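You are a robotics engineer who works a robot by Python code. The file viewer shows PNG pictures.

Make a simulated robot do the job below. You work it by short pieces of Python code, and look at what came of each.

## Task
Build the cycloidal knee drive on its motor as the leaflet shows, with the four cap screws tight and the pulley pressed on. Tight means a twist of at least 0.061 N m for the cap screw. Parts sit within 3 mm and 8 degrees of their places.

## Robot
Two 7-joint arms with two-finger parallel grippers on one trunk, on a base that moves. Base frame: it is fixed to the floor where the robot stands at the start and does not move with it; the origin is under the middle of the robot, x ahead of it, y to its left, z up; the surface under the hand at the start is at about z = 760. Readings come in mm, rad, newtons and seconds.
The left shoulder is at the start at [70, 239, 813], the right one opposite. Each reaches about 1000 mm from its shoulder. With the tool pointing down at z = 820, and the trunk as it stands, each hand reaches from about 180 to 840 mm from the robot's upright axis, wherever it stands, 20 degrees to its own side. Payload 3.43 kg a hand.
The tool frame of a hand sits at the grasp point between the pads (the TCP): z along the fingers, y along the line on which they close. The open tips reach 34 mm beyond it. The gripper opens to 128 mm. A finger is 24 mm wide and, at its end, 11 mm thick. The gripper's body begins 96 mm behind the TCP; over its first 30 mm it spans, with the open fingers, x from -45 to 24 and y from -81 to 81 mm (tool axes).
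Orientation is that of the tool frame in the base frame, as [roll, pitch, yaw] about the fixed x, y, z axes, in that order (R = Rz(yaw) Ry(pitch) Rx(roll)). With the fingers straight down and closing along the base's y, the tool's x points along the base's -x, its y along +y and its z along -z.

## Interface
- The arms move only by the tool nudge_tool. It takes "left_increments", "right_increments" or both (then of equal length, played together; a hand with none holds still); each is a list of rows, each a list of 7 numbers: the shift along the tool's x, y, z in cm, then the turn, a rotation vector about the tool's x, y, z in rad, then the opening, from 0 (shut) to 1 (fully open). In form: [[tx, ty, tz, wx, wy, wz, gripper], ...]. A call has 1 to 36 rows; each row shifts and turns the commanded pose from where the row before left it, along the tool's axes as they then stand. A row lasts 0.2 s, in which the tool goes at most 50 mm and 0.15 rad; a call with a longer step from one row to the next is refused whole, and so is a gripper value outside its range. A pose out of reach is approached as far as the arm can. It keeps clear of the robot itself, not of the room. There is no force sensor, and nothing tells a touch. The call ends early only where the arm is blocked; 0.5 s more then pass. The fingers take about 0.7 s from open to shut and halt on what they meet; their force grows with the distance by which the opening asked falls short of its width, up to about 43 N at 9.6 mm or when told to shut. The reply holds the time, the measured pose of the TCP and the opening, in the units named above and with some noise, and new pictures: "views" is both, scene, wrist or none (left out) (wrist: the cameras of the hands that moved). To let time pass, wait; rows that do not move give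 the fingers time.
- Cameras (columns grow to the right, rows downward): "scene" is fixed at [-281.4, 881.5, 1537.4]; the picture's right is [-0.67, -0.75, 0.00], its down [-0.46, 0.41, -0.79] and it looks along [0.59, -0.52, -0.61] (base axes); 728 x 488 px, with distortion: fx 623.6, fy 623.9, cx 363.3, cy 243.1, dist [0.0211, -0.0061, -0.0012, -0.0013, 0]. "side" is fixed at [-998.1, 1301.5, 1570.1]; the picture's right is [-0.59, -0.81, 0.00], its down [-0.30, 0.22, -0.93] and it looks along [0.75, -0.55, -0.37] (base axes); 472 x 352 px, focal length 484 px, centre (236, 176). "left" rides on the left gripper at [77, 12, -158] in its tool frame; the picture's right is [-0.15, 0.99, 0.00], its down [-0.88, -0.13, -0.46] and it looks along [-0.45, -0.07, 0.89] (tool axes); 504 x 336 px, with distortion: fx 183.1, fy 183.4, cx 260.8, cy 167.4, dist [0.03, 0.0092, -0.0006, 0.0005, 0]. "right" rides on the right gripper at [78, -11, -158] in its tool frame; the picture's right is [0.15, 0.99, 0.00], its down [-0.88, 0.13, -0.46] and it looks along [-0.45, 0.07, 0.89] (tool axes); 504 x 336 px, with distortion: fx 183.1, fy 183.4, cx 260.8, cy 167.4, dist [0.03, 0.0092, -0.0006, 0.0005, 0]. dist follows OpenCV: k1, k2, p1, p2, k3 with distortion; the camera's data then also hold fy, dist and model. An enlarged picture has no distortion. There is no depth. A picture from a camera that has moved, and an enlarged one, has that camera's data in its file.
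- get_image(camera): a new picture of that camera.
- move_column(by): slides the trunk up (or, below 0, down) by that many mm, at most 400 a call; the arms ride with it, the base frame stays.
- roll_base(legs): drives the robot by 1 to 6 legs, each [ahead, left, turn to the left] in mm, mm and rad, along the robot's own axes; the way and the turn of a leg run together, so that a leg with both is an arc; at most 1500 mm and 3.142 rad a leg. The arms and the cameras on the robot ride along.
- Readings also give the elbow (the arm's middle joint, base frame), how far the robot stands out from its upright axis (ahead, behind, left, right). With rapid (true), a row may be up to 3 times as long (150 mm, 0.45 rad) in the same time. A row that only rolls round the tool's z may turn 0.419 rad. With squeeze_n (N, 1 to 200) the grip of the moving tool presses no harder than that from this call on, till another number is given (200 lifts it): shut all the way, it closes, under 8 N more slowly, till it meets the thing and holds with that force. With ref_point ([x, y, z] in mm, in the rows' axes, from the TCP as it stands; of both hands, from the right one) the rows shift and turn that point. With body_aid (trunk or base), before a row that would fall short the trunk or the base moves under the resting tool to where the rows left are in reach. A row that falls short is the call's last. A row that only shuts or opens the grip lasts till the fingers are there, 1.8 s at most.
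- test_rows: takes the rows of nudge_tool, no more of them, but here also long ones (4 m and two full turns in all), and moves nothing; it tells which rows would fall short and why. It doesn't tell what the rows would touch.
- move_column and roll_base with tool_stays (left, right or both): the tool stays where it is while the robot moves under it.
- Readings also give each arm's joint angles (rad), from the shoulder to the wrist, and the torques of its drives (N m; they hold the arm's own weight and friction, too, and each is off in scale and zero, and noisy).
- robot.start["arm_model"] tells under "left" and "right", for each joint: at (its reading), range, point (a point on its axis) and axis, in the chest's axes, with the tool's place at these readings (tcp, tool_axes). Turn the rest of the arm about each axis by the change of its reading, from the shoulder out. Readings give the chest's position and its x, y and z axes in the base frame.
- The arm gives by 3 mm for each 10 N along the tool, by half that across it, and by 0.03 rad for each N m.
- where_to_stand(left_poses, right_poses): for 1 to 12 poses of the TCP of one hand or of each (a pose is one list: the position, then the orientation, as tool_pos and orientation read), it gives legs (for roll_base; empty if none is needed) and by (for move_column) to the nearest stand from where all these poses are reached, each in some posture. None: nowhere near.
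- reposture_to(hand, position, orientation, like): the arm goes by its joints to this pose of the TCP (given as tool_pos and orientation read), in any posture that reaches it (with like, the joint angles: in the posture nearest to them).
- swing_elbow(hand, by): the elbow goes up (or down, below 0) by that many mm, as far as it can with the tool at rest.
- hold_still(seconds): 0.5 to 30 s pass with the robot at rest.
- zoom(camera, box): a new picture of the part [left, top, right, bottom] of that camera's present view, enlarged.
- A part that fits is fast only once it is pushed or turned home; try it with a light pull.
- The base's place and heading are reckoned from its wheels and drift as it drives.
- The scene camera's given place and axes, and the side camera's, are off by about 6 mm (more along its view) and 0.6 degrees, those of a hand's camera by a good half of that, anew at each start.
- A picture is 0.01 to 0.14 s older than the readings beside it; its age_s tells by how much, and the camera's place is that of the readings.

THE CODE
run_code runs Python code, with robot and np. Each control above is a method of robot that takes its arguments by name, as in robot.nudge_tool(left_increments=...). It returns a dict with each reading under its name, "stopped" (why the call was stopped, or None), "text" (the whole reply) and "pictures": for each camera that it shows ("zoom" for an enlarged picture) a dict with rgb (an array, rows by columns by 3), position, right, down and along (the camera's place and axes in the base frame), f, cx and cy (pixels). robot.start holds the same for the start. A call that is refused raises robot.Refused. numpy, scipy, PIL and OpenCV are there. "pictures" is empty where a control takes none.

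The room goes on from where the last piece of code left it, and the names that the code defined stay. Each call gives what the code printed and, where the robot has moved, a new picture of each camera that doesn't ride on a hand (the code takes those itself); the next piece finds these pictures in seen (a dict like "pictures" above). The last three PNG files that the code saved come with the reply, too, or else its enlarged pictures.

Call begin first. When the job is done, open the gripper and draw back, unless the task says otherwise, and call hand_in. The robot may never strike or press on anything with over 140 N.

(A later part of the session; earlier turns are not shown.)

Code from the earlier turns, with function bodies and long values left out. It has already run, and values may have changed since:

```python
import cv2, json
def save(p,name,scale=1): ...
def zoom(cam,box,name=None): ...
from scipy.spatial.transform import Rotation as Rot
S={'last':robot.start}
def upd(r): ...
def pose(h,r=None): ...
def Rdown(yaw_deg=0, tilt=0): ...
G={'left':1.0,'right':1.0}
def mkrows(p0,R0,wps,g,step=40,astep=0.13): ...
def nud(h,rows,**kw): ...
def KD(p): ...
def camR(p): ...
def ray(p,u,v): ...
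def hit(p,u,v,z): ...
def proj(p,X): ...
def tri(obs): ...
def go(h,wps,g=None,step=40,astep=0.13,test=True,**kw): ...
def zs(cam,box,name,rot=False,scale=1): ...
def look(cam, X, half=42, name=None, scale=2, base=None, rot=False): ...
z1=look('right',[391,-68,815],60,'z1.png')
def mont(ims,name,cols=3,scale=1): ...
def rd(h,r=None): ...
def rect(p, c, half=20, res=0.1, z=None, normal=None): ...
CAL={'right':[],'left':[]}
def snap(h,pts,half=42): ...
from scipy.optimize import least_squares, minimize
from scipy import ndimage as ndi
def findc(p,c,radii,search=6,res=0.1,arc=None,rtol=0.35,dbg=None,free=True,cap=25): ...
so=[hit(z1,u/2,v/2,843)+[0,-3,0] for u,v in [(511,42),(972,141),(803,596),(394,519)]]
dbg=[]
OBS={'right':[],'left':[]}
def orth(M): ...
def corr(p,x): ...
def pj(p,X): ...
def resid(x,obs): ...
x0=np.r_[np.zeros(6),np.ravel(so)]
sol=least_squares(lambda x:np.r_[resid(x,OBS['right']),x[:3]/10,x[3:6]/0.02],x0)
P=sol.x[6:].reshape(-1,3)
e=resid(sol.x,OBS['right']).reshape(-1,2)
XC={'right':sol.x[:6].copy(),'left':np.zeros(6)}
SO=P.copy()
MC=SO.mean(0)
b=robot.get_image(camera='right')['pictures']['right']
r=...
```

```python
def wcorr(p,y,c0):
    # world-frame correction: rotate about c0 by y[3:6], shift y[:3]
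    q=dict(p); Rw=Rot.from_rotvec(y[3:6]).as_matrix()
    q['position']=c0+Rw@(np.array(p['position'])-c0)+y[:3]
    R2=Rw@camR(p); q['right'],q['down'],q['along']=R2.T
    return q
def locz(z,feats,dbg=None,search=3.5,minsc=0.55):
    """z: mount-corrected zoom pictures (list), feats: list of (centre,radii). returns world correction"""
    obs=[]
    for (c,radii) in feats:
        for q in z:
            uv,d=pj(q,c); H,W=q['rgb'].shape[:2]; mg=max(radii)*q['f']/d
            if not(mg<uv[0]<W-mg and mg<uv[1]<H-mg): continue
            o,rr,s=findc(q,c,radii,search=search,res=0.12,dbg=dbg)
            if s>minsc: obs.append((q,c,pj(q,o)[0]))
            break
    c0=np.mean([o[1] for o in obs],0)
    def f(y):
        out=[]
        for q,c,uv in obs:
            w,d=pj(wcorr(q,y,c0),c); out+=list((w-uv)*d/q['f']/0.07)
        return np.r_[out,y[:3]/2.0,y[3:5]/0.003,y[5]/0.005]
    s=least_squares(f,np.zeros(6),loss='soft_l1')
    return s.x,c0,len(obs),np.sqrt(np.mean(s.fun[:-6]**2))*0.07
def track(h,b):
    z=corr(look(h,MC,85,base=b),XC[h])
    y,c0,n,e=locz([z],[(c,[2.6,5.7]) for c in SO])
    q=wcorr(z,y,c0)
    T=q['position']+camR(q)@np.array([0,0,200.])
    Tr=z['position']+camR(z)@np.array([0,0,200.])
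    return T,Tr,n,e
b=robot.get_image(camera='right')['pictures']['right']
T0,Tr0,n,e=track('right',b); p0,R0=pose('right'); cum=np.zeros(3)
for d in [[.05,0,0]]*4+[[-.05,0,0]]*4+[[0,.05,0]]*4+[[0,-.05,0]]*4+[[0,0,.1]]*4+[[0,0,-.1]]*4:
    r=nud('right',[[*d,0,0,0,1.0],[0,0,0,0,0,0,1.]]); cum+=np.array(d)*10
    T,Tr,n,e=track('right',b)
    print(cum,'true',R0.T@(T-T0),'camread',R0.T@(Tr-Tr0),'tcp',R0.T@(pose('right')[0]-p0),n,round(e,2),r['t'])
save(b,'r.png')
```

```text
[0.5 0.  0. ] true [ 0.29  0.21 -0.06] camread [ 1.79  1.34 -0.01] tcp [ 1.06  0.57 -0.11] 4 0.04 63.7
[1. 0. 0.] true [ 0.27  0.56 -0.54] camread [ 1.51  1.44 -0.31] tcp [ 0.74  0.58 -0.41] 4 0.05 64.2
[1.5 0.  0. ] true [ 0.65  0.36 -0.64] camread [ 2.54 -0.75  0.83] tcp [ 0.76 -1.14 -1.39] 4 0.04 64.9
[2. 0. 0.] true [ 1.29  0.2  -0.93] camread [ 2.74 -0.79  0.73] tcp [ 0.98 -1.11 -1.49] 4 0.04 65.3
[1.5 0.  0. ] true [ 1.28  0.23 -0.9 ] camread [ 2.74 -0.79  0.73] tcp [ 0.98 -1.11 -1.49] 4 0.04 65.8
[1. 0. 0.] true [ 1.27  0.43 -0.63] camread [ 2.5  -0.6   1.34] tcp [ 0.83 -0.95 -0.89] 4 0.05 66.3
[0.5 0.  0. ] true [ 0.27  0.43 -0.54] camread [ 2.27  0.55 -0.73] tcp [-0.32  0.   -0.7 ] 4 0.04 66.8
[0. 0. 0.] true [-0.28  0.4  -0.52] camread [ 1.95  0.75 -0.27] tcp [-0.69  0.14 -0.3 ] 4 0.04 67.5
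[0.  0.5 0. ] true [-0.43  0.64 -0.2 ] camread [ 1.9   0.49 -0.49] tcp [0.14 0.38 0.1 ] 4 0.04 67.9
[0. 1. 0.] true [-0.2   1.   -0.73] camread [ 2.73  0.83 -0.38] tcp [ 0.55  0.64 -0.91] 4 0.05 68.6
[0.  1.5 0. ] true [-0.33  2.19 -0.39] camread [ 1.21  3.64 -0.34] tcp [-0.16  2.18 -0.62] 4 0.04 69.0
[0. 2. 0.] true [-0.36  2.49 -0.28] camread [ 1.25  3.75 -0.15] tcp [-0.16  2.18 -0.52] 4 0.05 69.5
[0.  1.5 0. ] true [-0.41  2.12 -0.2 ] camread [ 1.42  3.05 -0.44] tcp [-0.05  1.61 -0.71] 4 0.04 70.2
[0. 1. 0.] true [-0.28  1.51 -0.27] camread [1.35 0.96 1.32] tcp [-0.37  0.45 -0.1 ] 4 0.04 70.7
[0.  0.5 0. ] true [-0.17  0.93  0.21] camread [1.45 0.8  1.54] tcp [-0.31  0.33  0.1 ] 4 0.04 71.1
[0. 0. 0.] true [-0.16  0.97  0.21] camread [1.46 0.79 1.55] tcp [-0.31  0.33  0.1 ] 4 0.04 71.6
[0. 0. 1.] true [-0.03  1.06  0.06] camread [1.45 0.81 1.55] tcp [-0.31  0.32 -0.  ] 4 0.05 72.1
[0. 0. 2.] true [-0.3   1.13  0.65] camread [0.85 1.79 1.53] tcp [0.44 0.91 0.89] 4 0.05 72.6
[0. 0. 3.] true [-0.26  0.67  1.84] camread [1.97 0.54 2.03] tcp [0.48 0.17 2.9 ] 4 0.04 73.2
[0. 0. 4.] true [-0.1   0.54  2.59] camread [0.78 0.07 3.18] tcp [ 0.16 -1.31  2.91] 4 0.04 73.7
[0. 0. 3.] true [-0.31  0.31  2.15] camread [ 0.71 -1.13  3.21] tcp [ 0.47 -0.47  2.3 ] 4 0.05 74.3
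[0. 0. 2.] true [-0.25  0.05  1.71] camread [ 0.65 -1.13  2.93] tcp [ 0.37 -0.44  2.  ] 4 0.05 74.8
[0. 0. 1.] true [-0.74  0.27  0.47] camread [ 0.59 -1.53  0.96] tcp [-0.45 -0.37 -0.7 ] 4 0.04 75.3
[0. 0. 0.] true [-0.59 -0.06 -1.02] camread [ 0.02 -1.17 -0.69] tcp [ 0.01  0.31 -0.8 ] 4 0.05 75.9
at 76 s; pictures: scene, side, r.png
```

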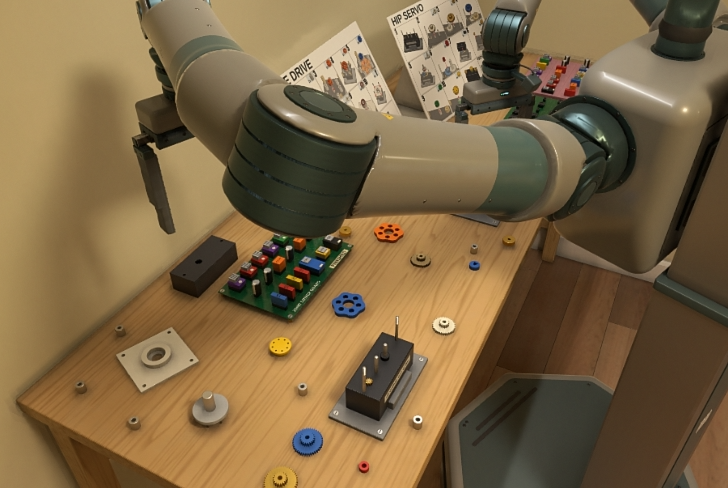

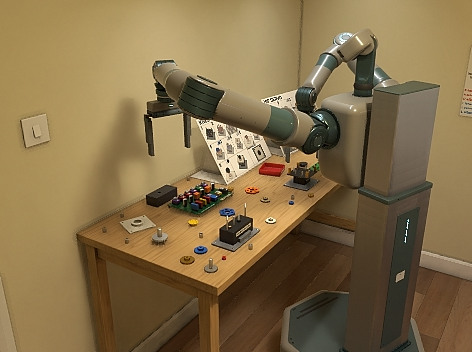

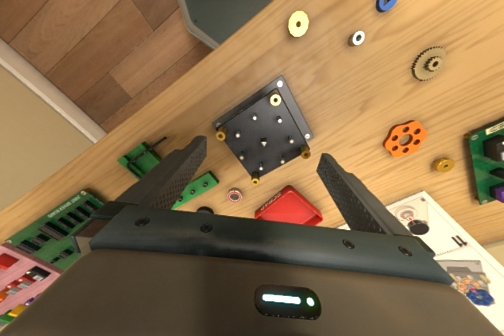

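```python
CMD={h:pose(h) for h in ('left','right')}
def sync(h,a=1.0,ar=None):
    p,R=pose(h); pc,Rc=CMD[h]; ar=a if ar is None else ar
    CMD[h]=(pc+a*(p-pc), Rc@Rot.from_rotvec(ar*Rot.from_matrix(Rc.T@R).as_rotvec()).as_matrix())
def dev(h):
    p,R=pose(h); pc,Rc=CMD[h]; return p-pc, np.rad2deg(Rot.from_matrix(R@Rc.T).as_rotvec())
def go(h,wps,g=None,step=40,astep=0.13,test=True,blend=0.25,settle=1,**kw):
    if g is not None: G[h]=g
    p,R=CMD[h]
    wps=[(np.array(a,float),R if b is None else b) for a,b in wps]
    rows=mkrows(p,R,wps,G[h],step,astep)
    if test:
        t=robot.test_rows(**{h+'_increments':rows[:36]})['text']
        if 'every row is in reach' not in t:
            raise RuntimeError('TEST: '+t)
    rows+=[[0,0,0,0,0,0,G[h]]]*settle
    r=nud(h,rows,**kw)
    CMD[h]=wps[-1]
    dp,da=dev(h)
    if r['stopped'] or 'short' in r['text'] or 'blocked' in r['text']:
        print('!!',r['text']); sync(h); raise RuntimeError('stopped')
    if np.linalg.norm(dp)>4.5 and blend: print('dev',dp,da)
    if blend: sync(h,blend)
    return r
def rel(h,d,dyaw=0,g=None,step=10,blend=0,**kw):
    p,R=CMD[h]
    return go(h,[(p+np.array(d,float),Rot.from_euler('z',dyaw,degrees=True).as_matrix()@R)],g=g,step=step,test=False,blend=blend,**kw)
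def grip(h,w,n=3,**kw):
    G[h]=float(np.clip(w/128.,0,1))
    r=nud(h,[[0,0,0,0,0,0,G[h]]]*n,**kw); return r[h+'_grip_width']
def img(h):
    return robot.get_image(camera=h)['pictures'][h]
def cz(h,X,half=42,name=None,base=None,scale=2):
    b=base or img(h)
    z=look(h,X,half,name,scale,base=corr(b,XC[h]) if h in XC else b)
    return corr(z,XC[h]) if h in XC else z
r=go('right',[([430,-100,960],Rdown(22,0))])
b=img('right')
LM={'bcam':[280,105,768],'r7':[302,68,776],'ygear':[262,-10,768],'bear':[512,-150,772],'pulley':[545,-222,775],'gring':[530,-335,766],'scr':[485,-200,780],'odisc':[485,160,768]}
ims=[]
for k,X in LM.items():
    z=cz('right',X,42,base=b); im=rect(z,X,35,0.2); ims.append(im)
mont(ims,'m.png',4)
```

```text
at 78 s; pictures: scene, side, m.png
```

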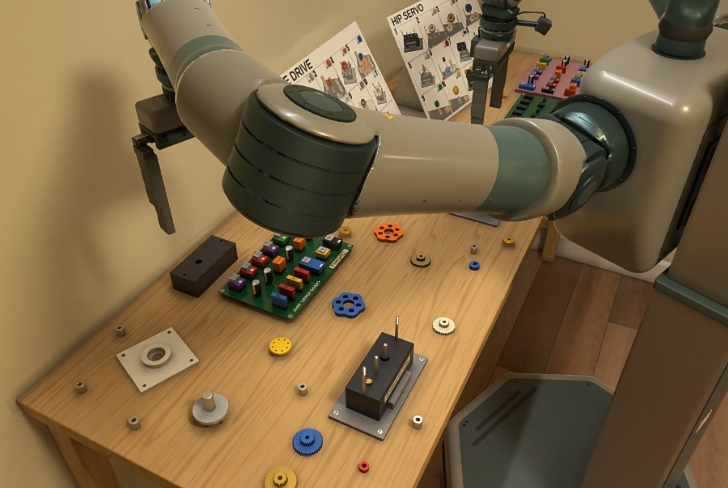

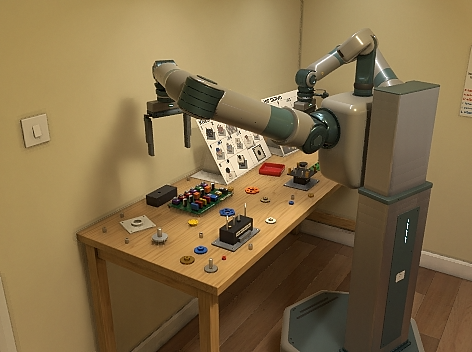

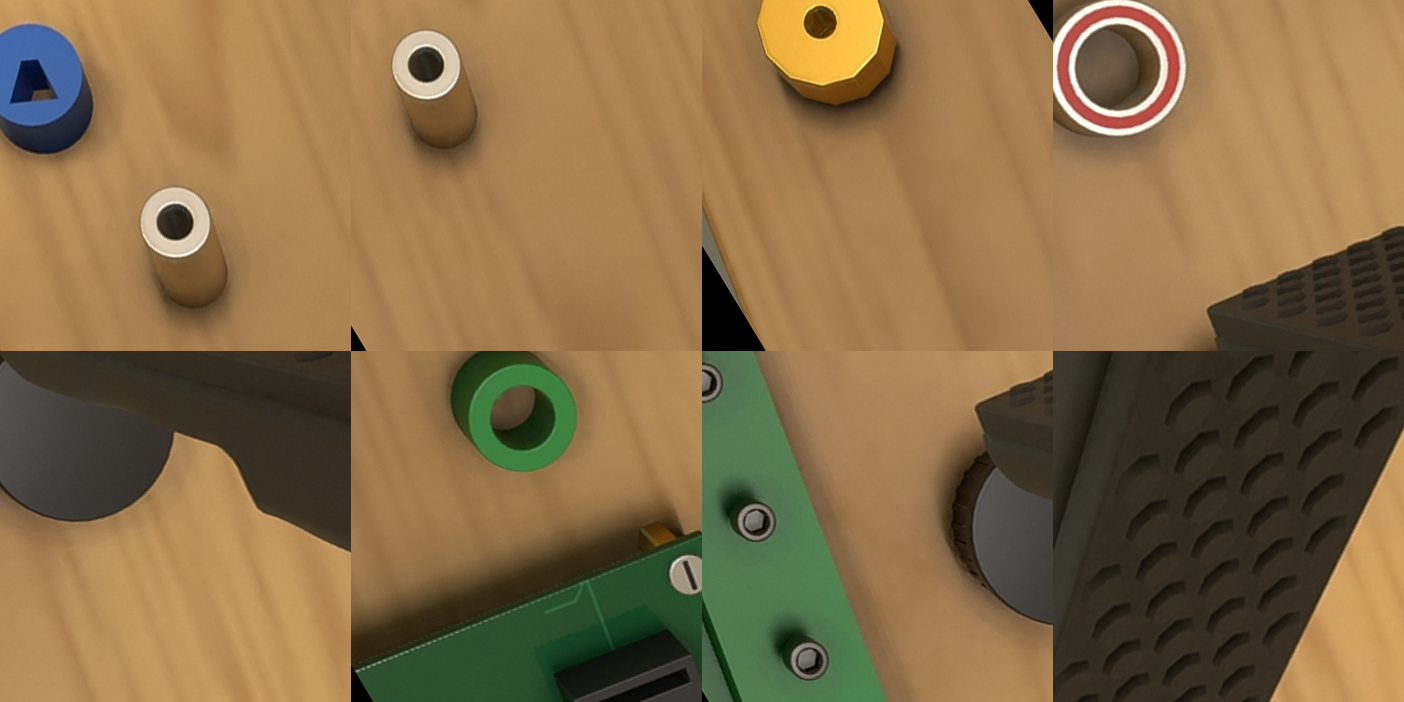

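```python
LM={'bcam':([251.4,125,768],[10.]),'r7':([282,90,776],[3.6,6.8]),'bear':([489.8,-128.6,772],[8.3,10,12]),'gring':([529.2,-313.2,766],[6.5,10.7])}
for k in range(4): LM['so%d'%k]=(SO[k].copy(),[2.6,5.7])
def occluded(h,b,X):
    # crude: fingers/body mask in image
    u,v=proj(corr(b,XC[h]),X)[0]
    if not(12<u<492 and 10<v<326): return True
    polys={'right':[[(0,336),(70,235),(92,203),(120,180),(200,130),(212,135),(212,160),(175,205),(345,225),(313,175),(318,148),(335,150),(420,232),(460,280),(504,330),(504,336)]],
           'left':[[(30,336),(85,265),(105,238),(160,185),(202,148),(214,165),(190,215),(348,200),(312,152),(318,132),(350,145),(415,198),(435,215),(504,300),(504,336)]]}
    return cv2.pointPolygonTest(np.array(polys[h][0],np.float32),(float(u),float(v)),True)>-8
VIEWS=[]
def calview(h,dbg=None,search=7):
    b=img(h); v=dict(h=h,base=b,pose=pose(h),cmd=CMD[h],obs=[],z={})
    for k,(X,radii) in LM.items():
        if occluded(h,b,X): continue
        z=look(h,X,42,base=corr(b,XC[h])); zc=corr(z,XC[h]); v['z'][k]=z
        o,rr,s=findc(zc,X,radii,search=search,res=0.12,rtol=0.45,dbg=dbg)
        if s>0.6: v['obs'].append((k,z,pj(zc,o)[0],rr,s))
    VIEWS.append(v); return v
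dbg=[]
for (x,y,z,yaw,tilt) in [(450,-80,960,22,0),(470,-60,1080,22,0),(430,-40,900,10,0),(440,-140,930,60,0),(330,0,950,-70,0),(400,-200,960,-70,0),(330,-100,960,-150,0),(350,-80,900,-170,0),(420,-60,980,-20,15),(440,-60,920,22,-15)]:
    try: r=go('right',[([x,y,z],Rdown(yaw,tilt))],settle=2)
    except RuntimeError as e: print(e); continue
    v=calview('right',dbg); print(dev('right'),[(o[0],round(o[4],2)) for o in v['obs']])
mont(dbg,'m.png',12,0.42)
```

```text
(array([ 0.75, -1.88,  1.2 ]), array([-0.02,  0.13,  0.11])) [('bcam', 1.0), ('r7', 1.0), ('bear', 1.0), ('gring', 0.99), ('so0', 1.0), ('so1', 1.0), ('so2', 1.0), ('so3', 0.95)]
(array([ 1.27,  0.15, -0.15]), array([-0.02,  0.13,  0.11])) [('bcam', 1.0), ('r7', 1.0), ('bear', 1.0), ('gring', 1.0), ('so0', 1.0), ('so1', 1.0), ('so2', 1.0), ('so3', 1.0)]
(array([-0.75, -0.83, -1.28]), array([-0.14, -0.11,  0.13])) [('bcam', 1.0), ('r7', 1.0), ('gring', 1.0), ('so0', 1.0), ('so1', 1.0), ('so2', 1.0), ('so3', 0.75)]
(array([ 0.52,  0.15, -1.42]), array([ 0.16, -0.06, -0.11])) [('bear', 0.99), ('gring', 0.99), ('so0', 1.0), ('so2', 0.98), ('so3', 1.0)]
(array([-0.23,  0.3 , -1.58]), array([-0.06, -0.09, -0.12])) [('bcam', 1.0), ('r7', 1.0), ('bear', 0.99), ('so0', 1.0), ('so1', 1.0), ('so2', 1.0), ('so3', 1.0)]
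(array([-1.05,  1.65,  0.15]), array([ 0.14, -0.02, -0.08])) [('bear', 0.97), ('gring', 0.98), ('so0', 1.0), ('so3', 1.0)]
TEST: right hand would fall short: row 9, 11 (row 9: joint 4 at its end (1 is at the shoulder); short by 6.0 mm and 0.07 rad; the last pose is in reach with the trunk moved by -50.0 mm; with body_aid the robot looks for a place from which the rows are in reach)
(array([ 0.45,  0.9 , -0.45]), array([ 0.01,  0.09, -0.02])) [('r7', 1.0), ('bear', 0.82), ('so0', 0.89), ('so1', 0.92), ('so2', 1.0), ('so3', 1.0)]
(array([-0.08,  0.  ,  0.15]), array([ 0.21, -0.11,  0.17])) [('bcam', 1.0), ('r7', 1.0), ('bear', 1.0), ('so0', 1.0), ('so1', 1.0), ('so2', 1.0), ('so3', 1.0)]
(array([ 0.3 , -0.38,  0.38]), array([-0.  , -0.06, -0.11])) [('bcam', 1.0), ('r7', 1.0), ('bear', 0.99), ('gring', 1.0), ('so0', 1.0), ('so1', 1.0), ('so2', 0.97), ('so3', 0.82)]
at 101 s; pictures: scene, side, m.png
```

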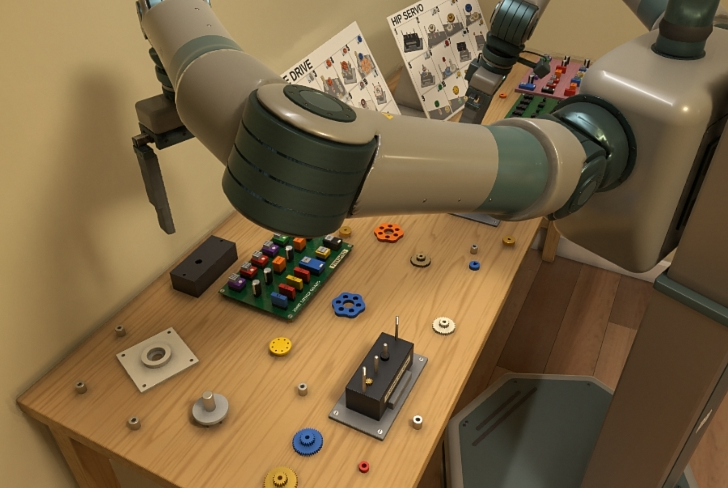

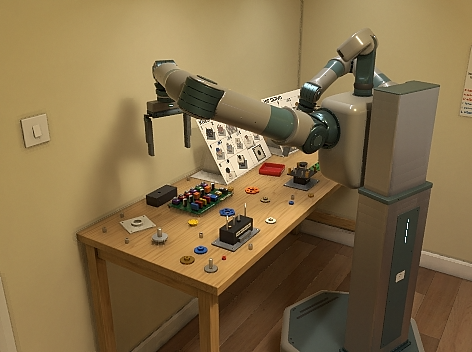

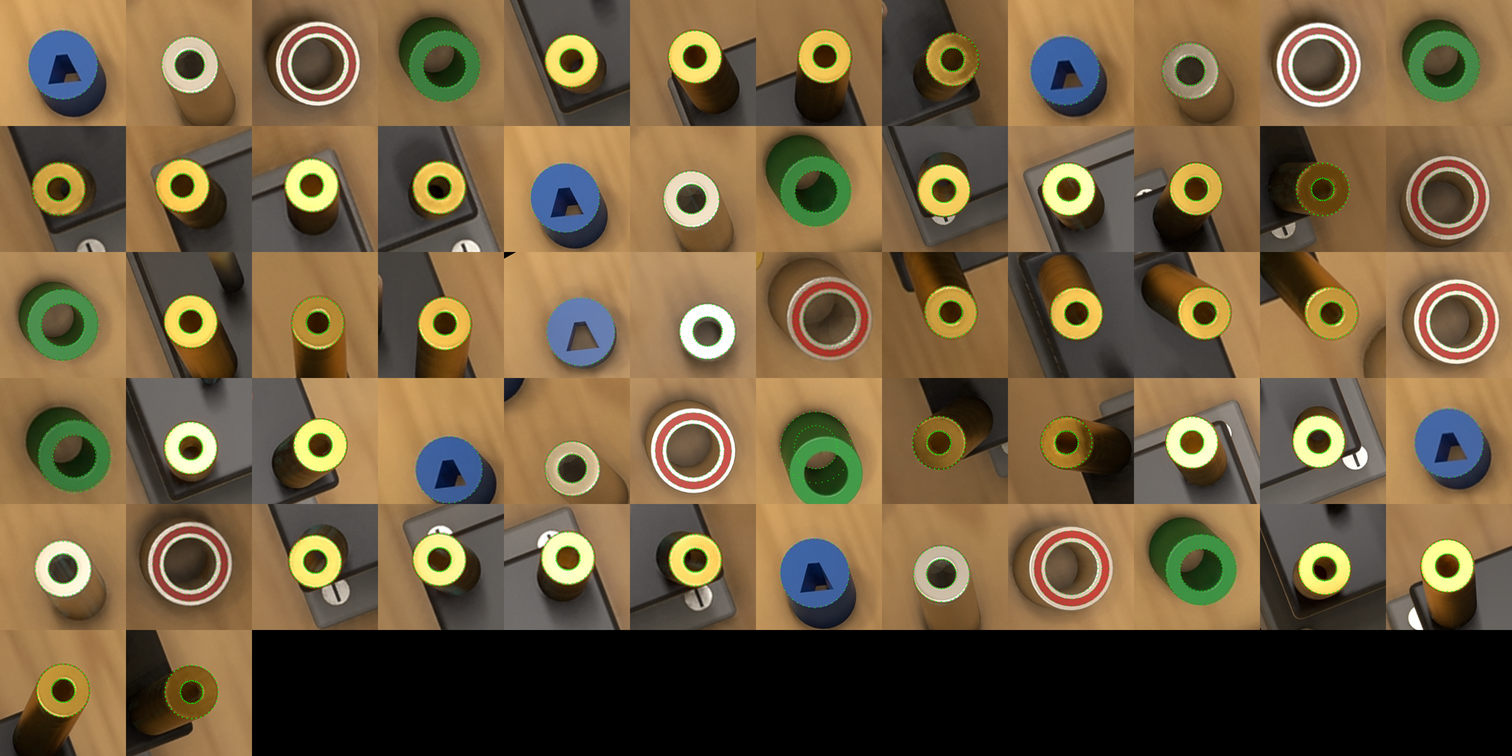

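```python
r=go('right',[([430,-400,1000],Rdown(0,0))])
sync('left')
r=go('left',[([420,300,1060],Rdown(0,0)),([440,0,980],Rdown(0,0))])
print(r['text'])
dbg=[]
v=calview('left',dbg,search=11); print([(o[0],round(o[4],2)) for o in v['obs']])
mont(dbg,'m.png',8,0.6); save(v['base'],'l.png',2)
```

```text
Traceback (most recent call last):
  File "code22", line 4, in <module>
    r=go('left',[([420,300,1060],Rdown(0,0)),([440,0,980],Rdown(0,0))])
  File "code20", line 16, in go
    raise RuntimeError('TEST: '+t)
RuntimeError: TEST: left hand would fall short: row 13, 14, 15 (row 13: joint 1, 2 at its end (1 is at the shoulder); short by 38.0 mm and 0.0 rad; another posture of the arm reaches the last pose; with body_aid the robot looks for a place from which the rows are in reach)
at 103 s; pictures: scene, side
```

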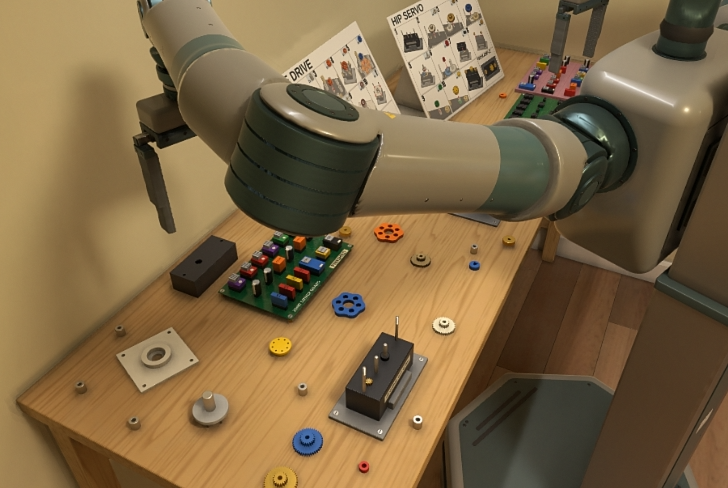

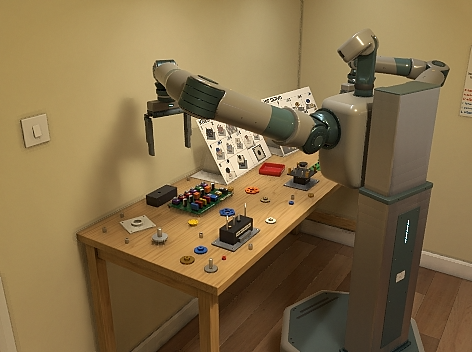

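```python
AM=robot.start['arm_model']
def fk(h,q,chest=None,all_=False):
    m=AM[h]; T=np.eye(4); pts=[]
    for i in range(7):
        a=np.array(m['axis'][i]); a=a/np.linalg.norm(a); pt=np.array(m['point'][i])
        pts.append(T[:3,:3]@pt+T[:3,3])
        R=Rot.from_rotvec(a*(q[i]-m['at'][i])).as_matrix(); Ti=np.eye(4); Ti[:3,:3]=R; Ti[:3,3]=pt-R@pt; T=T@Ti
    p=T[:3,:3]@np.array(m['tcp'])+T[:3,3]; R=T[:3,:3]@orth(np.array(m['tool_axes']).T)
    C=orth(np.array(S['last']['chest axes']).T); c=np.array(S['last']['chest position'] if chest is None else chest)
    if all_: return C@p+c,C@R,np.array(pts)@C.T+c
    return C@p+c,C@R
def ik(h,p,R,q0,w=0.5):
    lo,hi=np.array(AM[h]['range']).T
    def f(q):
        a,b=fk(h,q); return np.r_[a-p,Rot.from_matrix(b@R.T).as_rotvec()*300,w*(q-q0)]
    s=least_squares(f,np.clip(q0,lo+1e-3,hi-1e-3),bounds=(lo,hi)); return s.x,np.linalg.norm(s.fun[:6])
for h in ('left','right'):
    q=S['last'][h+'_joint angles']; print(q,fk(h,q)[0],pose(h)[0])
qr=np.array(S['last']['right_joint angles'])
for q0 in ([2.3,0.3,2.1,2.2,1.2,1.0,1.8],[2.3,0.3,2.1,2.2,-1.9,-1.0,-1.3],[1.5,1.0,1.2,2.2,-1.9,-1.0,-1.3],[1.5,1.0,1.2,2.2,1.9,-1.0,1.3],[1.5,1.0,1.2,2.2,1.9,1.0,1.3]):
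    print(q0)
    for P_ in ([320,400,1080],[377,-52,880],[480,790,800],[90,450,800],[719,310,800]):
        q,e=ik('left',np.array(P_,float),Rdown(0),np.array(q0)); print('  ',P_,q,round(e,2),fk('left',q,all_=True)[2][3])
```

```text
[0.204, 1.979, -0.052, 1.939, 2.004, -1.576, 0.318] [ 396.36  556.76 1063.21] [ 398.8  557.7 1061.6]
[2.196, 1.295, -1.913, 2.206, -1.279, 1.681, -2.244] [ 426.38 -400.33  998.99] [ 430.5 -401.1  998.2]
[2.3, 0.3, 2.1, 2.2, 1.2, 1.0, 1.8]
   [320, 400, 1080] [ 2.65 -0.4   2.01  2.36  0.72  1.05  1.66] 0.0 [ 272.66   98.91 1462.96]
   [377, -52, 880] [ 2.27 -0.4   2.57  2.51  1.54  1.2   1.39] 282.01 [ 395.29   88.26 1347.21]
   [480, 790, 800] [1.81 0.56 2.15 1.08 1.   1.08 1.7 ] 0.0 [ 411.93  490.43 1177.87]
   [90, 450, 800] [ 2.92  0.89  1.76  2.51  2.66  0.16 -0.99] 68.86 [ 128.3   592.75 1348.97]
   [719, 310, 800] [ 1.81 -0.32  2.28  1.27  1.12  1.06  2.4 ] 0.0 [ 477.34  127.7  1187.2 ]
[2.3, 0.3, 2.1, 2.2, -1.9, -1.0, -1.3]
   [320, 400, 1080] [ 2.65 -0.4   2.01  2.36 -2.42 -1.05 -1.49] 0.0 [ 272.91   98.93 1462.83]
   [377, -52, 880] [ 2.27 -0.4   2.57  2.51 -1.6  -1.2  -1.75] 281.84 [ 395.16   88.26 1347.39]
   [480, 790, 800] [ 1.81  0.56  2.14  1.08 -2.13 -1.09 -1.44] 0.0 [ 412.83  489.61 1176.3 ]
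   [90, 450, 800] [ 0.99  0.36  1.82  2.51 -1.37 -2.01 -2.93] 68.99 [390.79 420.86 891.41]
   [719, 310, 800] [ 1.8  -0.32  2.28  1.27 -2.02 -1.07 -0.75] 0.0 [ 477.34  126.82 1185.9 ]
[1.5, 1.0, 1.2, 2.2, -1.9, -1.0, -1.3]
   [320, 400, 1080] [ 1.86 -0.4   1.13  2.36 -2.16 -1.74 -2.07] 0.0 [ 454.76   99.27 1239.84]
   [377, -52, 880] [ 2.27 -0.4   2.57  2.51 -1.6  -1.2  -1.75] 281.84 [ 395.16   88.26 1347.38]
   [480, 790, 800] [ 1.57  0.47  1.82  1.08 -1.69 -1.35 -1.54] 0.0 [ 437.24  461.64 1105.13]
   [90, 450, 800] [ 0.99  0.36  1.82  2.51 -1.37 -2.01 -2.93] 68.99 [390.79 420.86 891.41]
   [719, 310, 800] [ 1.67 -0.4   1.99  1.27 -1.78 -1.24 -0.81] 0.0 [ 474.79   99.65 1138.65]
[1.5, 1.0, 1.2, 2.2, 1.9, -1.0, 1.3]
   [320, 400, 1080] [ 0.07  1.89  0.45  2.36  2.17 -1.67  0.89] 0.0 [  88.95  641.14 1263.07]
   [377, -52, 880] [-1.15  2.57  1.21  2.42  1.69 -0.96  1.77] 147.84 [ 417.65  447.03 1254.5 ]
   [480, 790, 800] [-1.02  1.85  0.48  1.08  1.99 -1.16 -0.38] 0.01 [ 198.3   646.96 1156.86]
   [90, 450, 800] [-0.94  0.52  1.2   2.51  1.37 -2.01 -0.02] 68.91 [-210.92  479.14  891.53]
   [719, 310, 800] [ 1.06  0.51 -0.74  1.27  0.95 -1.91  0.46] 0.0 [416.38 429.47 943.69]
[1.5, 1.0, 1.2, 2.2, 1.9, 1.0, 1.3]
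   [320, 400, 1080] [ 1.85 -0.4   1.12  2.36  0.98  1.75  1.06] 0.0 [ 455.69  100.05 1237.91]
   [377, -52, 880] [ 2.27 -0.4   2.57  2.51  1.54  1.2   1.39] 282.01 [ 395.29   88.26 1347.21]
   [480, 790, 800] [1.4  0.45 1.59 1.08 1.73 1.55 1.61] 0.0 [ 435.89  454.72 1047.9 ]
   [90, 450, 800] [0.99 0.36 1.82 2.51 1.77 2.01 0.21] 68.91 [390.82 420.69 891.3 ]
   [719, 310, 800] [ 1.67 -0.4   1.99  1.27  1.36  1.24  2.33] 0.0 [ 474.76   99.62 1138.89]
at 103 s; pictures: none, as the robot has not moved
```

```python
rng=np.random.default_rng(0)
lo,hi=np.array(AM['left']['range']).T
def iks(h,P_,R,n=40):
    out=[]
    for i in range(n):
        q,e=ik(h,np.array(P_,float),R,rng.uniform(lo,hi),w=0.05)
        if e<0.5: out.append(q)
    return out
for P_ in ([377,-52,860],[480,790,800],[90,450,800]):
    print(P_)
    for q in sorted(iks('left',P_,Rdown(0),30),key=lambda q:(round(q[2]>0),q[0])):
        print('  ',q,fk('left',q,all_=True)[2][3],'margin',np.minimum(q-lo,hi-q).min().round(2))
```

```text
[377, -52, 860]
Traceback (most recent call last):
  File "code24", line 12, in <module>
    for q in sorted(iks('left',P_,Rdown(0),30),key=lambda q:(round(q[2]>0),q[0])):
             ~~~~~~^^^^^^^^^^^^^^^^^^^^^^^^^^^^^^^^^^^^^^^^^^^^^^^^^^^^^^^^^^^^^^
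  File "code24", line 12, in <lambda>
    for q in sorted(iks('left',P_,Rdown(0),30),key=lambda q:(round(q[2]>0),q[0])):
                                                             ~~~~~^^^^^^^^
TypeError: type numpy.bool doesn't define __round__ method
at 103 s; pictures: none, as the robot has not moved
```

```python
for P_ in ([377,-52,860],[480,790,800],[90,450,800]):
    print(P_)
    for q in sorted(iks('left',P_,Rdown(0),24),key=lambda q:(bool(q[2]>0),q[0])):
        print('  ',q,fk('left',q,all_=True)[2][3],'margin',np.minimum(q-lo,hi-q).min().round(2))
```

```text
[377, -52, 860]
   [ 1.18  0.08 -1.26  2.17  1.39 -2.01  1.98] [471.21 242.51 959.31] margin 0.0
   [ 1.18  0.08 -1.26  2.17  1.39 -2.01  1.98] [471.21 242.51 959.31] margin 0.0
   [ 1.41  0.13 -1.47  2.17 -1.66  1.72 -1.12] [ 493.78  261.7  1047.76] margin 0.28
   [ 1.55  0.13 -1.6   2.17  1.54 -1.56  2.03] [ 498.35  263.48 1101.86] margin 0.35
   [ 1.76  0.11 -1.79  2.17  1.62 -1.3   2.03] [ 492.7   253.13 1184.32] margin 0.35
   [ 1.83  0.09 -1.86  2.17  1.65 -1.2   2.03] [ 486.62  245.12 1214.3 ] margin 0.35
   [ 2.02  0.01 -2.04  2.17 -1.4   0.95 -1.15] [ 461.33  214.77 1286.01] margin 0.35
   [ 2.08 -0.02 -2.09  2.17  1.77 -0.88  1.97] [ 451.24  202.99 1305.23] margin 0.35
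   [ 2.4  -0.27 -2.37  2.17  2.19 -0.42  1.65] [ 362.69  104.9  1395.21] margin 0.14
   [ 2.52 -0.39 -2.47  2.17 -0.44  0.28 -1.96] [ 317.12   56.11 1410.86] margin 0.01
[480, 790, 800]
   [-0.92  2.14 -0.19  1.08  2.67 -0.9  -0.67] [ 267.95  604.09 1222.79] margin 0.19
   [ 0.53  1.14 -0.06  1.08  0.99 -1.81 -0.43] [189.86 627.96 972.91] margin 0.19
   [ 0.56  1.21 -0.23  1.08 -2.01  1.73  2.76] [180.32 638.13 995.67] margin 0.24
   [ 0.94  1.37 -0.96  1.08 -1.67  1.51  2.82] [ 171.21  653.89 1060.94] margin 0.18
   [ 1.4   1.4  -1.59  1.08 -1.51  1.39  2.83] [ 174.82  655.69 1093.68] margin 0.18
   [ 1.65  1.39 -1.93  1.08 -1.42  1.34  2.82] [ 178.6   655.1  1109.87] margin 0.18
   [ 1.71  1.38 -2.01  1.08  1.74 -1.32 -0.33] [ 179.91  654.75 1113.9 ] margin 0.56
   [-1.15  1.8   0.72  1.08  1.88 -1.23 -0.35] [ 189.01  651.38 1138.59] margin 0.0
   [-0.95  1.91  0.29  1.08  2.12 -1.1  -0.42] [ 210.29  640.52 1175.03] margin 0.21
   [ 0.59  0.91  0.34  1.08  0.5  -2.01 -0.65] [236.7  585.73 919.8 ] margin 0.0
   [1.2  0.47 1.32 1.08 2.06 1.76 1.68] [415.49 461.51 986.64] margin 0.24
   [1.38 0.45 1.56 1.08 1.77 1.57 1.61] [ 434.73  454.71 1041.55] margin 0.43
   [1.5  0.46 1.72 1.08 1.57 1.44 1.6 ] [ 438.68  457.06 1080.12] margin 0.57
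   [1.63 0.48 1.9  1.08 1.35 1.29 1.61] [ 434.32  466.2  1123.01] margin 0.67
   [1.79 0.55 2.11 1.08 1.05 1.11 1.69] [ 416.27  486.22 1170.75] margin 0.45
   [ 2.07  0.76  2.56  1.08 -2.86 -0.87 -1.09] [ 343.77  548.45 1229.7 ] margin 0.0
   [2.07 0.77 2.57 1.08 0.26 0.87 2.06] [ 342.28  549.57 1230.22] margin 0.0
[90, 450, 800]
at 103 s; pictures: none, as the robot has not moved
```

```python
r=go('left',[([380,450,1120],Rdown(0,0))])
q0=np.array(S['last']['left_joint angles'])
q1,e=ik('left',np.array([400,420,1120.]),Rdown(0),np.array([1.9,1.2,-1.7,2.2,1.9,-1.5,0.4])); print(q0,q1,e)
for t in np.linspace(0,1,9):
    p,R,pts=fk('left',q0+t*(q1-q0),all_=True); print(p,R[:,2],pts[3])
```

```text
[ 0.13  2.15  0.17  2.1   2.22 -1.52  0.53] [ 2.24  1.28 -1.61  2.08  2.06 -1.98  0.91] 0.0007994625601169521
[ 375.49  447.22 1122.11] [ 0.  0. -1.] [  70.77  593.61 1354.36]
[ 347.54  482.28 1112.54] [ 0.03 -0.09 -1.  ] [  25.66  620.97 1303.58]
[ 332.13  497.71 1092.45] [ 0.05 -0.18 -0.98] [   6.44  642.38 1245.68]
[ 331.31  496.42 1071.36] [ 0.06 -0.26 -0.96] [  12.95  657.43 1191.43]
[ 342.24  483.1  1057.16] [ 0.04 -0.31 -0.95] [  40.84  665.97 1150.54]
[ 359.57  463.43 1054.44] [ 0.01 -0.32 -0.95] [  82.41  668.08 1130.15]
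[ 377.73  443.21 1064.51] [-0.01 -0.26 -0.96] [ 127.9   664.09 1133.78]
[ 392.32  427.51 1086.76] [-0.02 -0.15 -0.99] [ 167.09  654.51 1160.86]
[ 400.  420. 1120.] [ 0. -0. -1.] [ 190.85  639.96 1206.97]
at 105 s; pictures: scene, side
```

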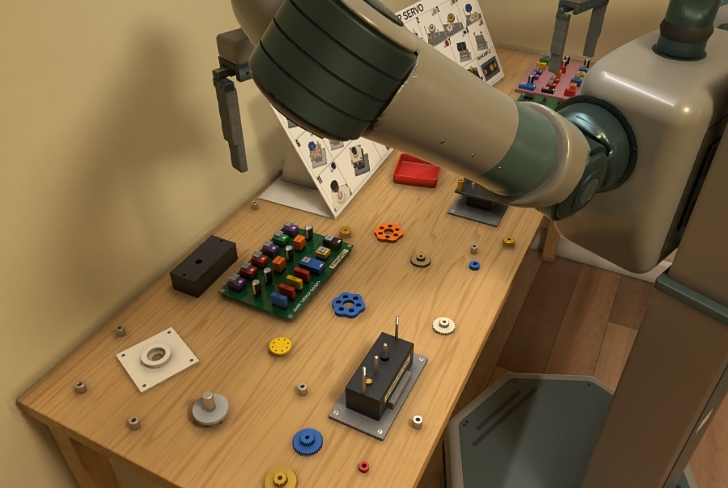

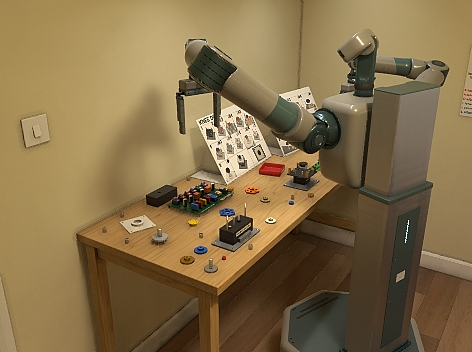

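```python
def eul(R): return [float(a) for a in Rot.from_matrix(R).as_euler('xyz')]
q1,e=ik('left',np.array([400,380,1060.]),Rdown(0),np.array([2.1,1.1,-1.8,2.2,2.0,-1.5,0.9])); print(q1,e)
r=upd(robot.reposture_to(hand='left',position=[400,380,1060],orientation=eul(Rdown(0)),like=[float(a) for a in q1]))
print(r['text'])
CMD['left']=(np.array([400,380,1060.]),Rdown(0)); print(dev('left')); sync('left',0.5)
r=go('left',[([440,0,980],Rdown(0,0))],settle=2)
print(r['text'])
dbg=[]
v=calview('left',dbg,search=11); print([(o[0],round(o[4],2)) for o in v['obs']])
mont(dbg,'m.png',8,0.6); save(v['base'],'l.png',2)
```

```text
[ 2.25  1.26 -1.78  2.23  2.01 -1.79  1.  ] 0.0003055778646166965
t: 111.2
left_tool_pos: [400.1, 379.8, 1059.4]
left_orientation: [-3.14, 0.0, -3.139]
left_grip_width: 128.1
left_joint angles: [2.175, 1.269, -1.672, 2.239, 2.011, -1.826, 1.019]
left_joint torques: [14.05, -10.93, 8.32, -3.0, -0.15, -0.31, -0.04]
left_elbow: [203.7, 639.6, 1201.0]
right_tool_pos: [430.5, -401.4, 998.2]
right_orientation: [3.141, -0.001, -3.14]
right_grip_width: 128.3
right_joint angles: [2.178, 1.295, -1.89, 2.208, -1.283, 1.688, -2.241]
right_joint torques: [12.67, -9.75, 8.15, -2.62, -0.03, -0.03, -0.05]
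right_elbow: [195.2, -640.0, 1188.6]
trunk travel left (down, up): [-594.0, 346.0]
robot x, y, heading: [2.2, -0.8, 0.001]
stands out: [485.0, 299.0, 713.0, 721.0]
chest position: [3.3, -0.3, 1112.5]
chest axes: [[1.0, 0.0, -0.0026], [0.0, 1.0, 0.0], [0.0026, 0.0, 1.0]]
(array([ 0.1, -0.2, -0.6]), array([-0.09, -0.  ,  0.15]))
t: 113.8
left_tool_pos: [440.0, 0.4, 979.1]
left_orientation: [3.139, -0.001, -3.141]
left_grip_width: 128.1
left_joint angles: [1.988, 0.295, -1.73, 2.086, 1.906, -1.356, 1.724]
left_joint torques: [22.71, 0.35, 8.99, -3.35, -0.15, -0.21, -0.08]
left_elbow: [455.2, 332.6, 1275.2]
right_tool_pos: [430.3, -401.6, 998.2]
right_orientation: [3.141, -0.001, -3.139]
right_grip_width: 128.3
right_joint angles: [2.178, 1.295, -1.89, 2.213, -1.283, 1.688, -2.236]
right_joint torques: [12.16, -8.81, 8.08, -2.83, -0.07, -0.05, -0.09]
right_elbow: [195.4, -642.2, 1191.8]
left joints allow a turn about the tool's z of: [4.712, -2.094]
trunk travel left (down, up): [-594.0, 346.0]
robot x, y, heading: [2.2, -0.8, 0.001]
stands out: [535.0, 299.0, 400.0, 722.0]
chest position: [4.0, -1.9, 1111.8]
chest axes: [[1.0, 0.0001, -0.0033], [-0.0001, 1.0, 0.0012], [0.0033, -0.0012, 1.0]]
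[('gring', 1.0), ('so0', 1.0), ('so1', 1.0), ('so2', 1.0), ('so3', 1.0)]
at 114 s; pictures: scene, side, m.png, l.png
```

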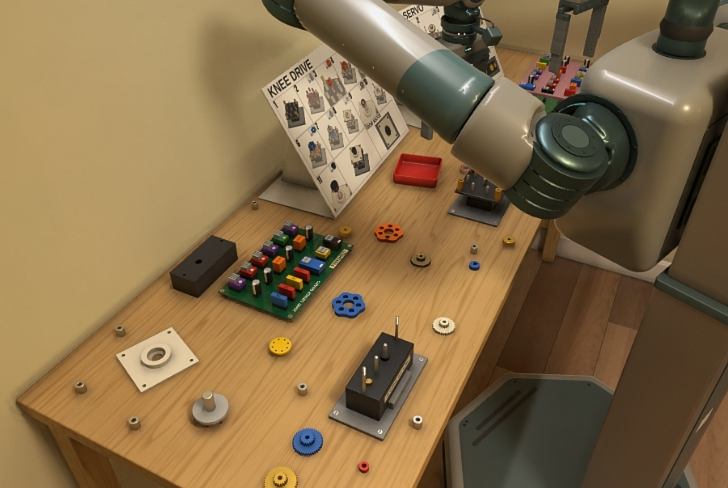

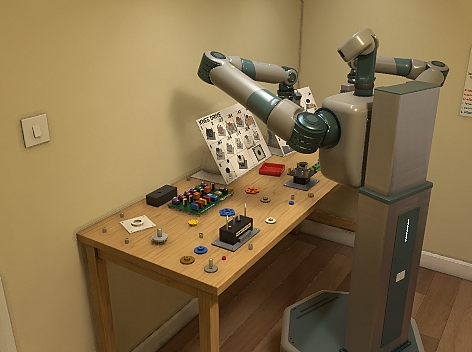

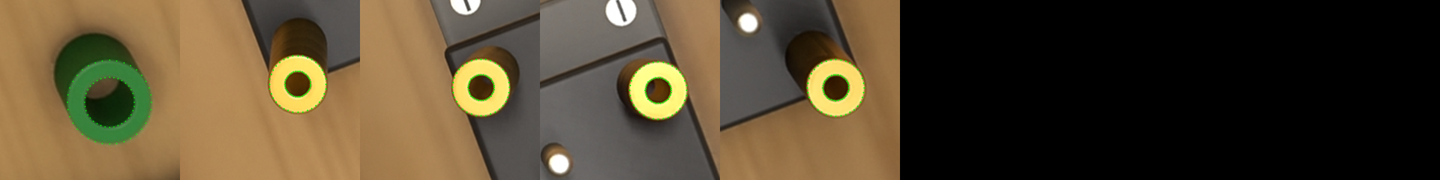

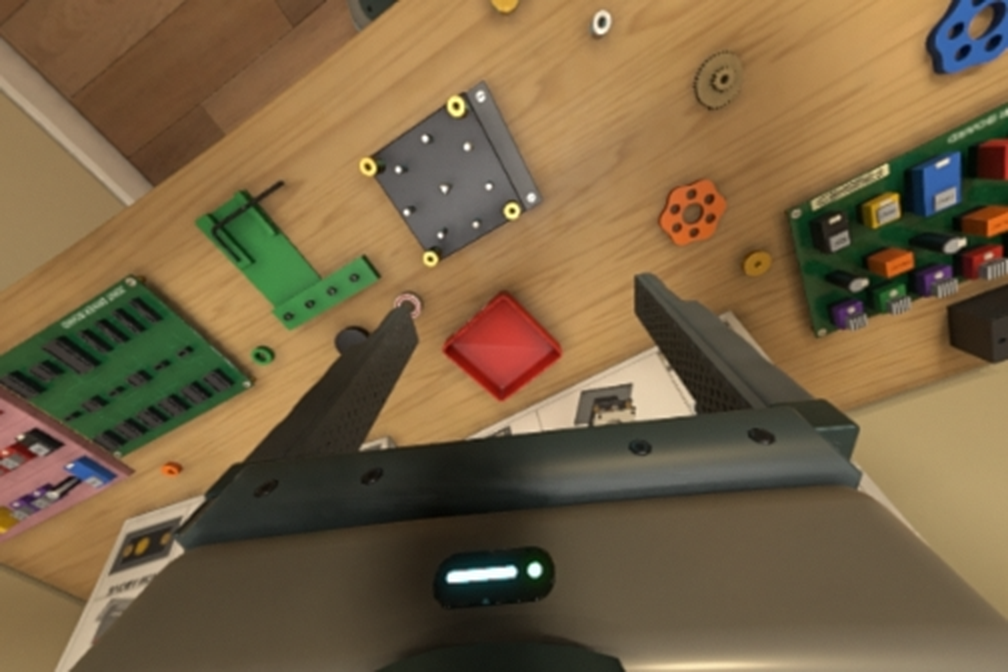

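```python
dbg=[]
for (x,y,z,yaw,tilt) in [(450,-80,960,30,0),(470,-60,1080,30,0),(420,-40,900,30,0),(420,-130,930,65,0),(380,-50,890,0,0),(330,0,950,-65,0),(390,-150,960,-65,0),(378,-52,890,-100,0),(360,-80,930,-150,0),(350,-50,900,-160,0),(420,-60,980,-20,15),(440,-60,920,30,-15)]:
    try: r=go('left',[([x,y,z],Rdown(yaw,tilt))],settle=2)
    except RuntimeError as e: print(e); continue
    v=calview('left',dbg,search=8); print(dev('left'),[(o[0],round(o[4],2)) for o in v['obs']])
mont(dbg,'m.png',12,0.42)
```

```text
(array([ 0.  ,  0.53, -0.97]), array([ 0.02,  0.01, -0.17])) [('bear', 1.0), ('gring', 0.99), ('so0', 1.0), ('so1', 1.0), ('so2', 1.0), ('so3', 1.0)]
(array([-1.42, -0.15, -0.15]), array([ 0.02,  0.01, -0.17])) [('bcam', 0.71), ('r7', 0.94), ('bear', 1.0), ('gring', 1.0), ('so0', 1.0), ('so1', 1.0), ('so2', 1.0), ('so3', 1.0)]
(array([-0.98, -0.6 ,  0.6 ]), array([ 0.02,  0.01, -0.17])) [('r7', 0.93), ('gring', 1.0), ('so0', 1.0), ('so1', 1.0), ('so2', 0.79), ('so3', 0.97)]
(array([-0.45, -0.98,  0.97]), array([0.05, 0.  , 0.09])) [('bear', 1.0), ('gring', 0.99), ('so0', 1.0), ('so2', 0.94), ('so3', 1.0)]
(array([ 1.12, -0.75, -0.75]), array([-0.2 ,  0.09, -0.07])) [('r7', 1.0), ('bear', 1.0), ('so0', 1.0), ('so1', 1.0), ('so2', 0.86), ('so3', 0.98)]
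(array([0.3 , 0.98, 0.38]), array([-0.05,  0.  , -0.13])) [('so0', 1.0), ('so1', 1.0), ('so2', 1.0), ('so3', 1.0)]
(array([-0.83, -0.07, -1.5 ]), array([-0.07,  0.14, -0.05])) [('bear', 0.67), ('so0', 0.99)]
(array([-0.3 , -0.22,  1.35]), array([ 0.08, -0.3 ,  0.03])) [('so0', 0.97), ('so1', 1.0), ('so2', 1.0)]
(array([ 0.52, -0.9 ,  0.53]), array([0.13, 0.08, 0.06])) [('bear', 1.0), ('so0', 0.97), ('so1', 0.99), ('so2', 1.0), ('so3', 1.0)]
(array([-0.52, -0.08,  0.45]), array([ 0.05, -0.07,  0.04])) [('bear', 0.74), ('so0', 0.71), ('so1', 0.76), ('so2', 1.0), ('so3', 1.0)]
(array([0.75, 0.08, 1.28]), array([ 0.01, -0.04,  0.1 ])) [('bear', 1.0), ('so0', 1.0), ('so1', 1.0), ('so2', 1.0), ('so3', 1.0)]
(array([ 0.  ,  0.15, -0.53]), array([-0.04,  0.12,  0.05])) [('r7', 1.0), ('bear', 1.0), ('gring', 1.0), ('so0', 1.0), ('so1', 1.0), ('so2', 0.8), ('so3', 0.88)]
at 140 s; pictures: scene, side, m.png
```

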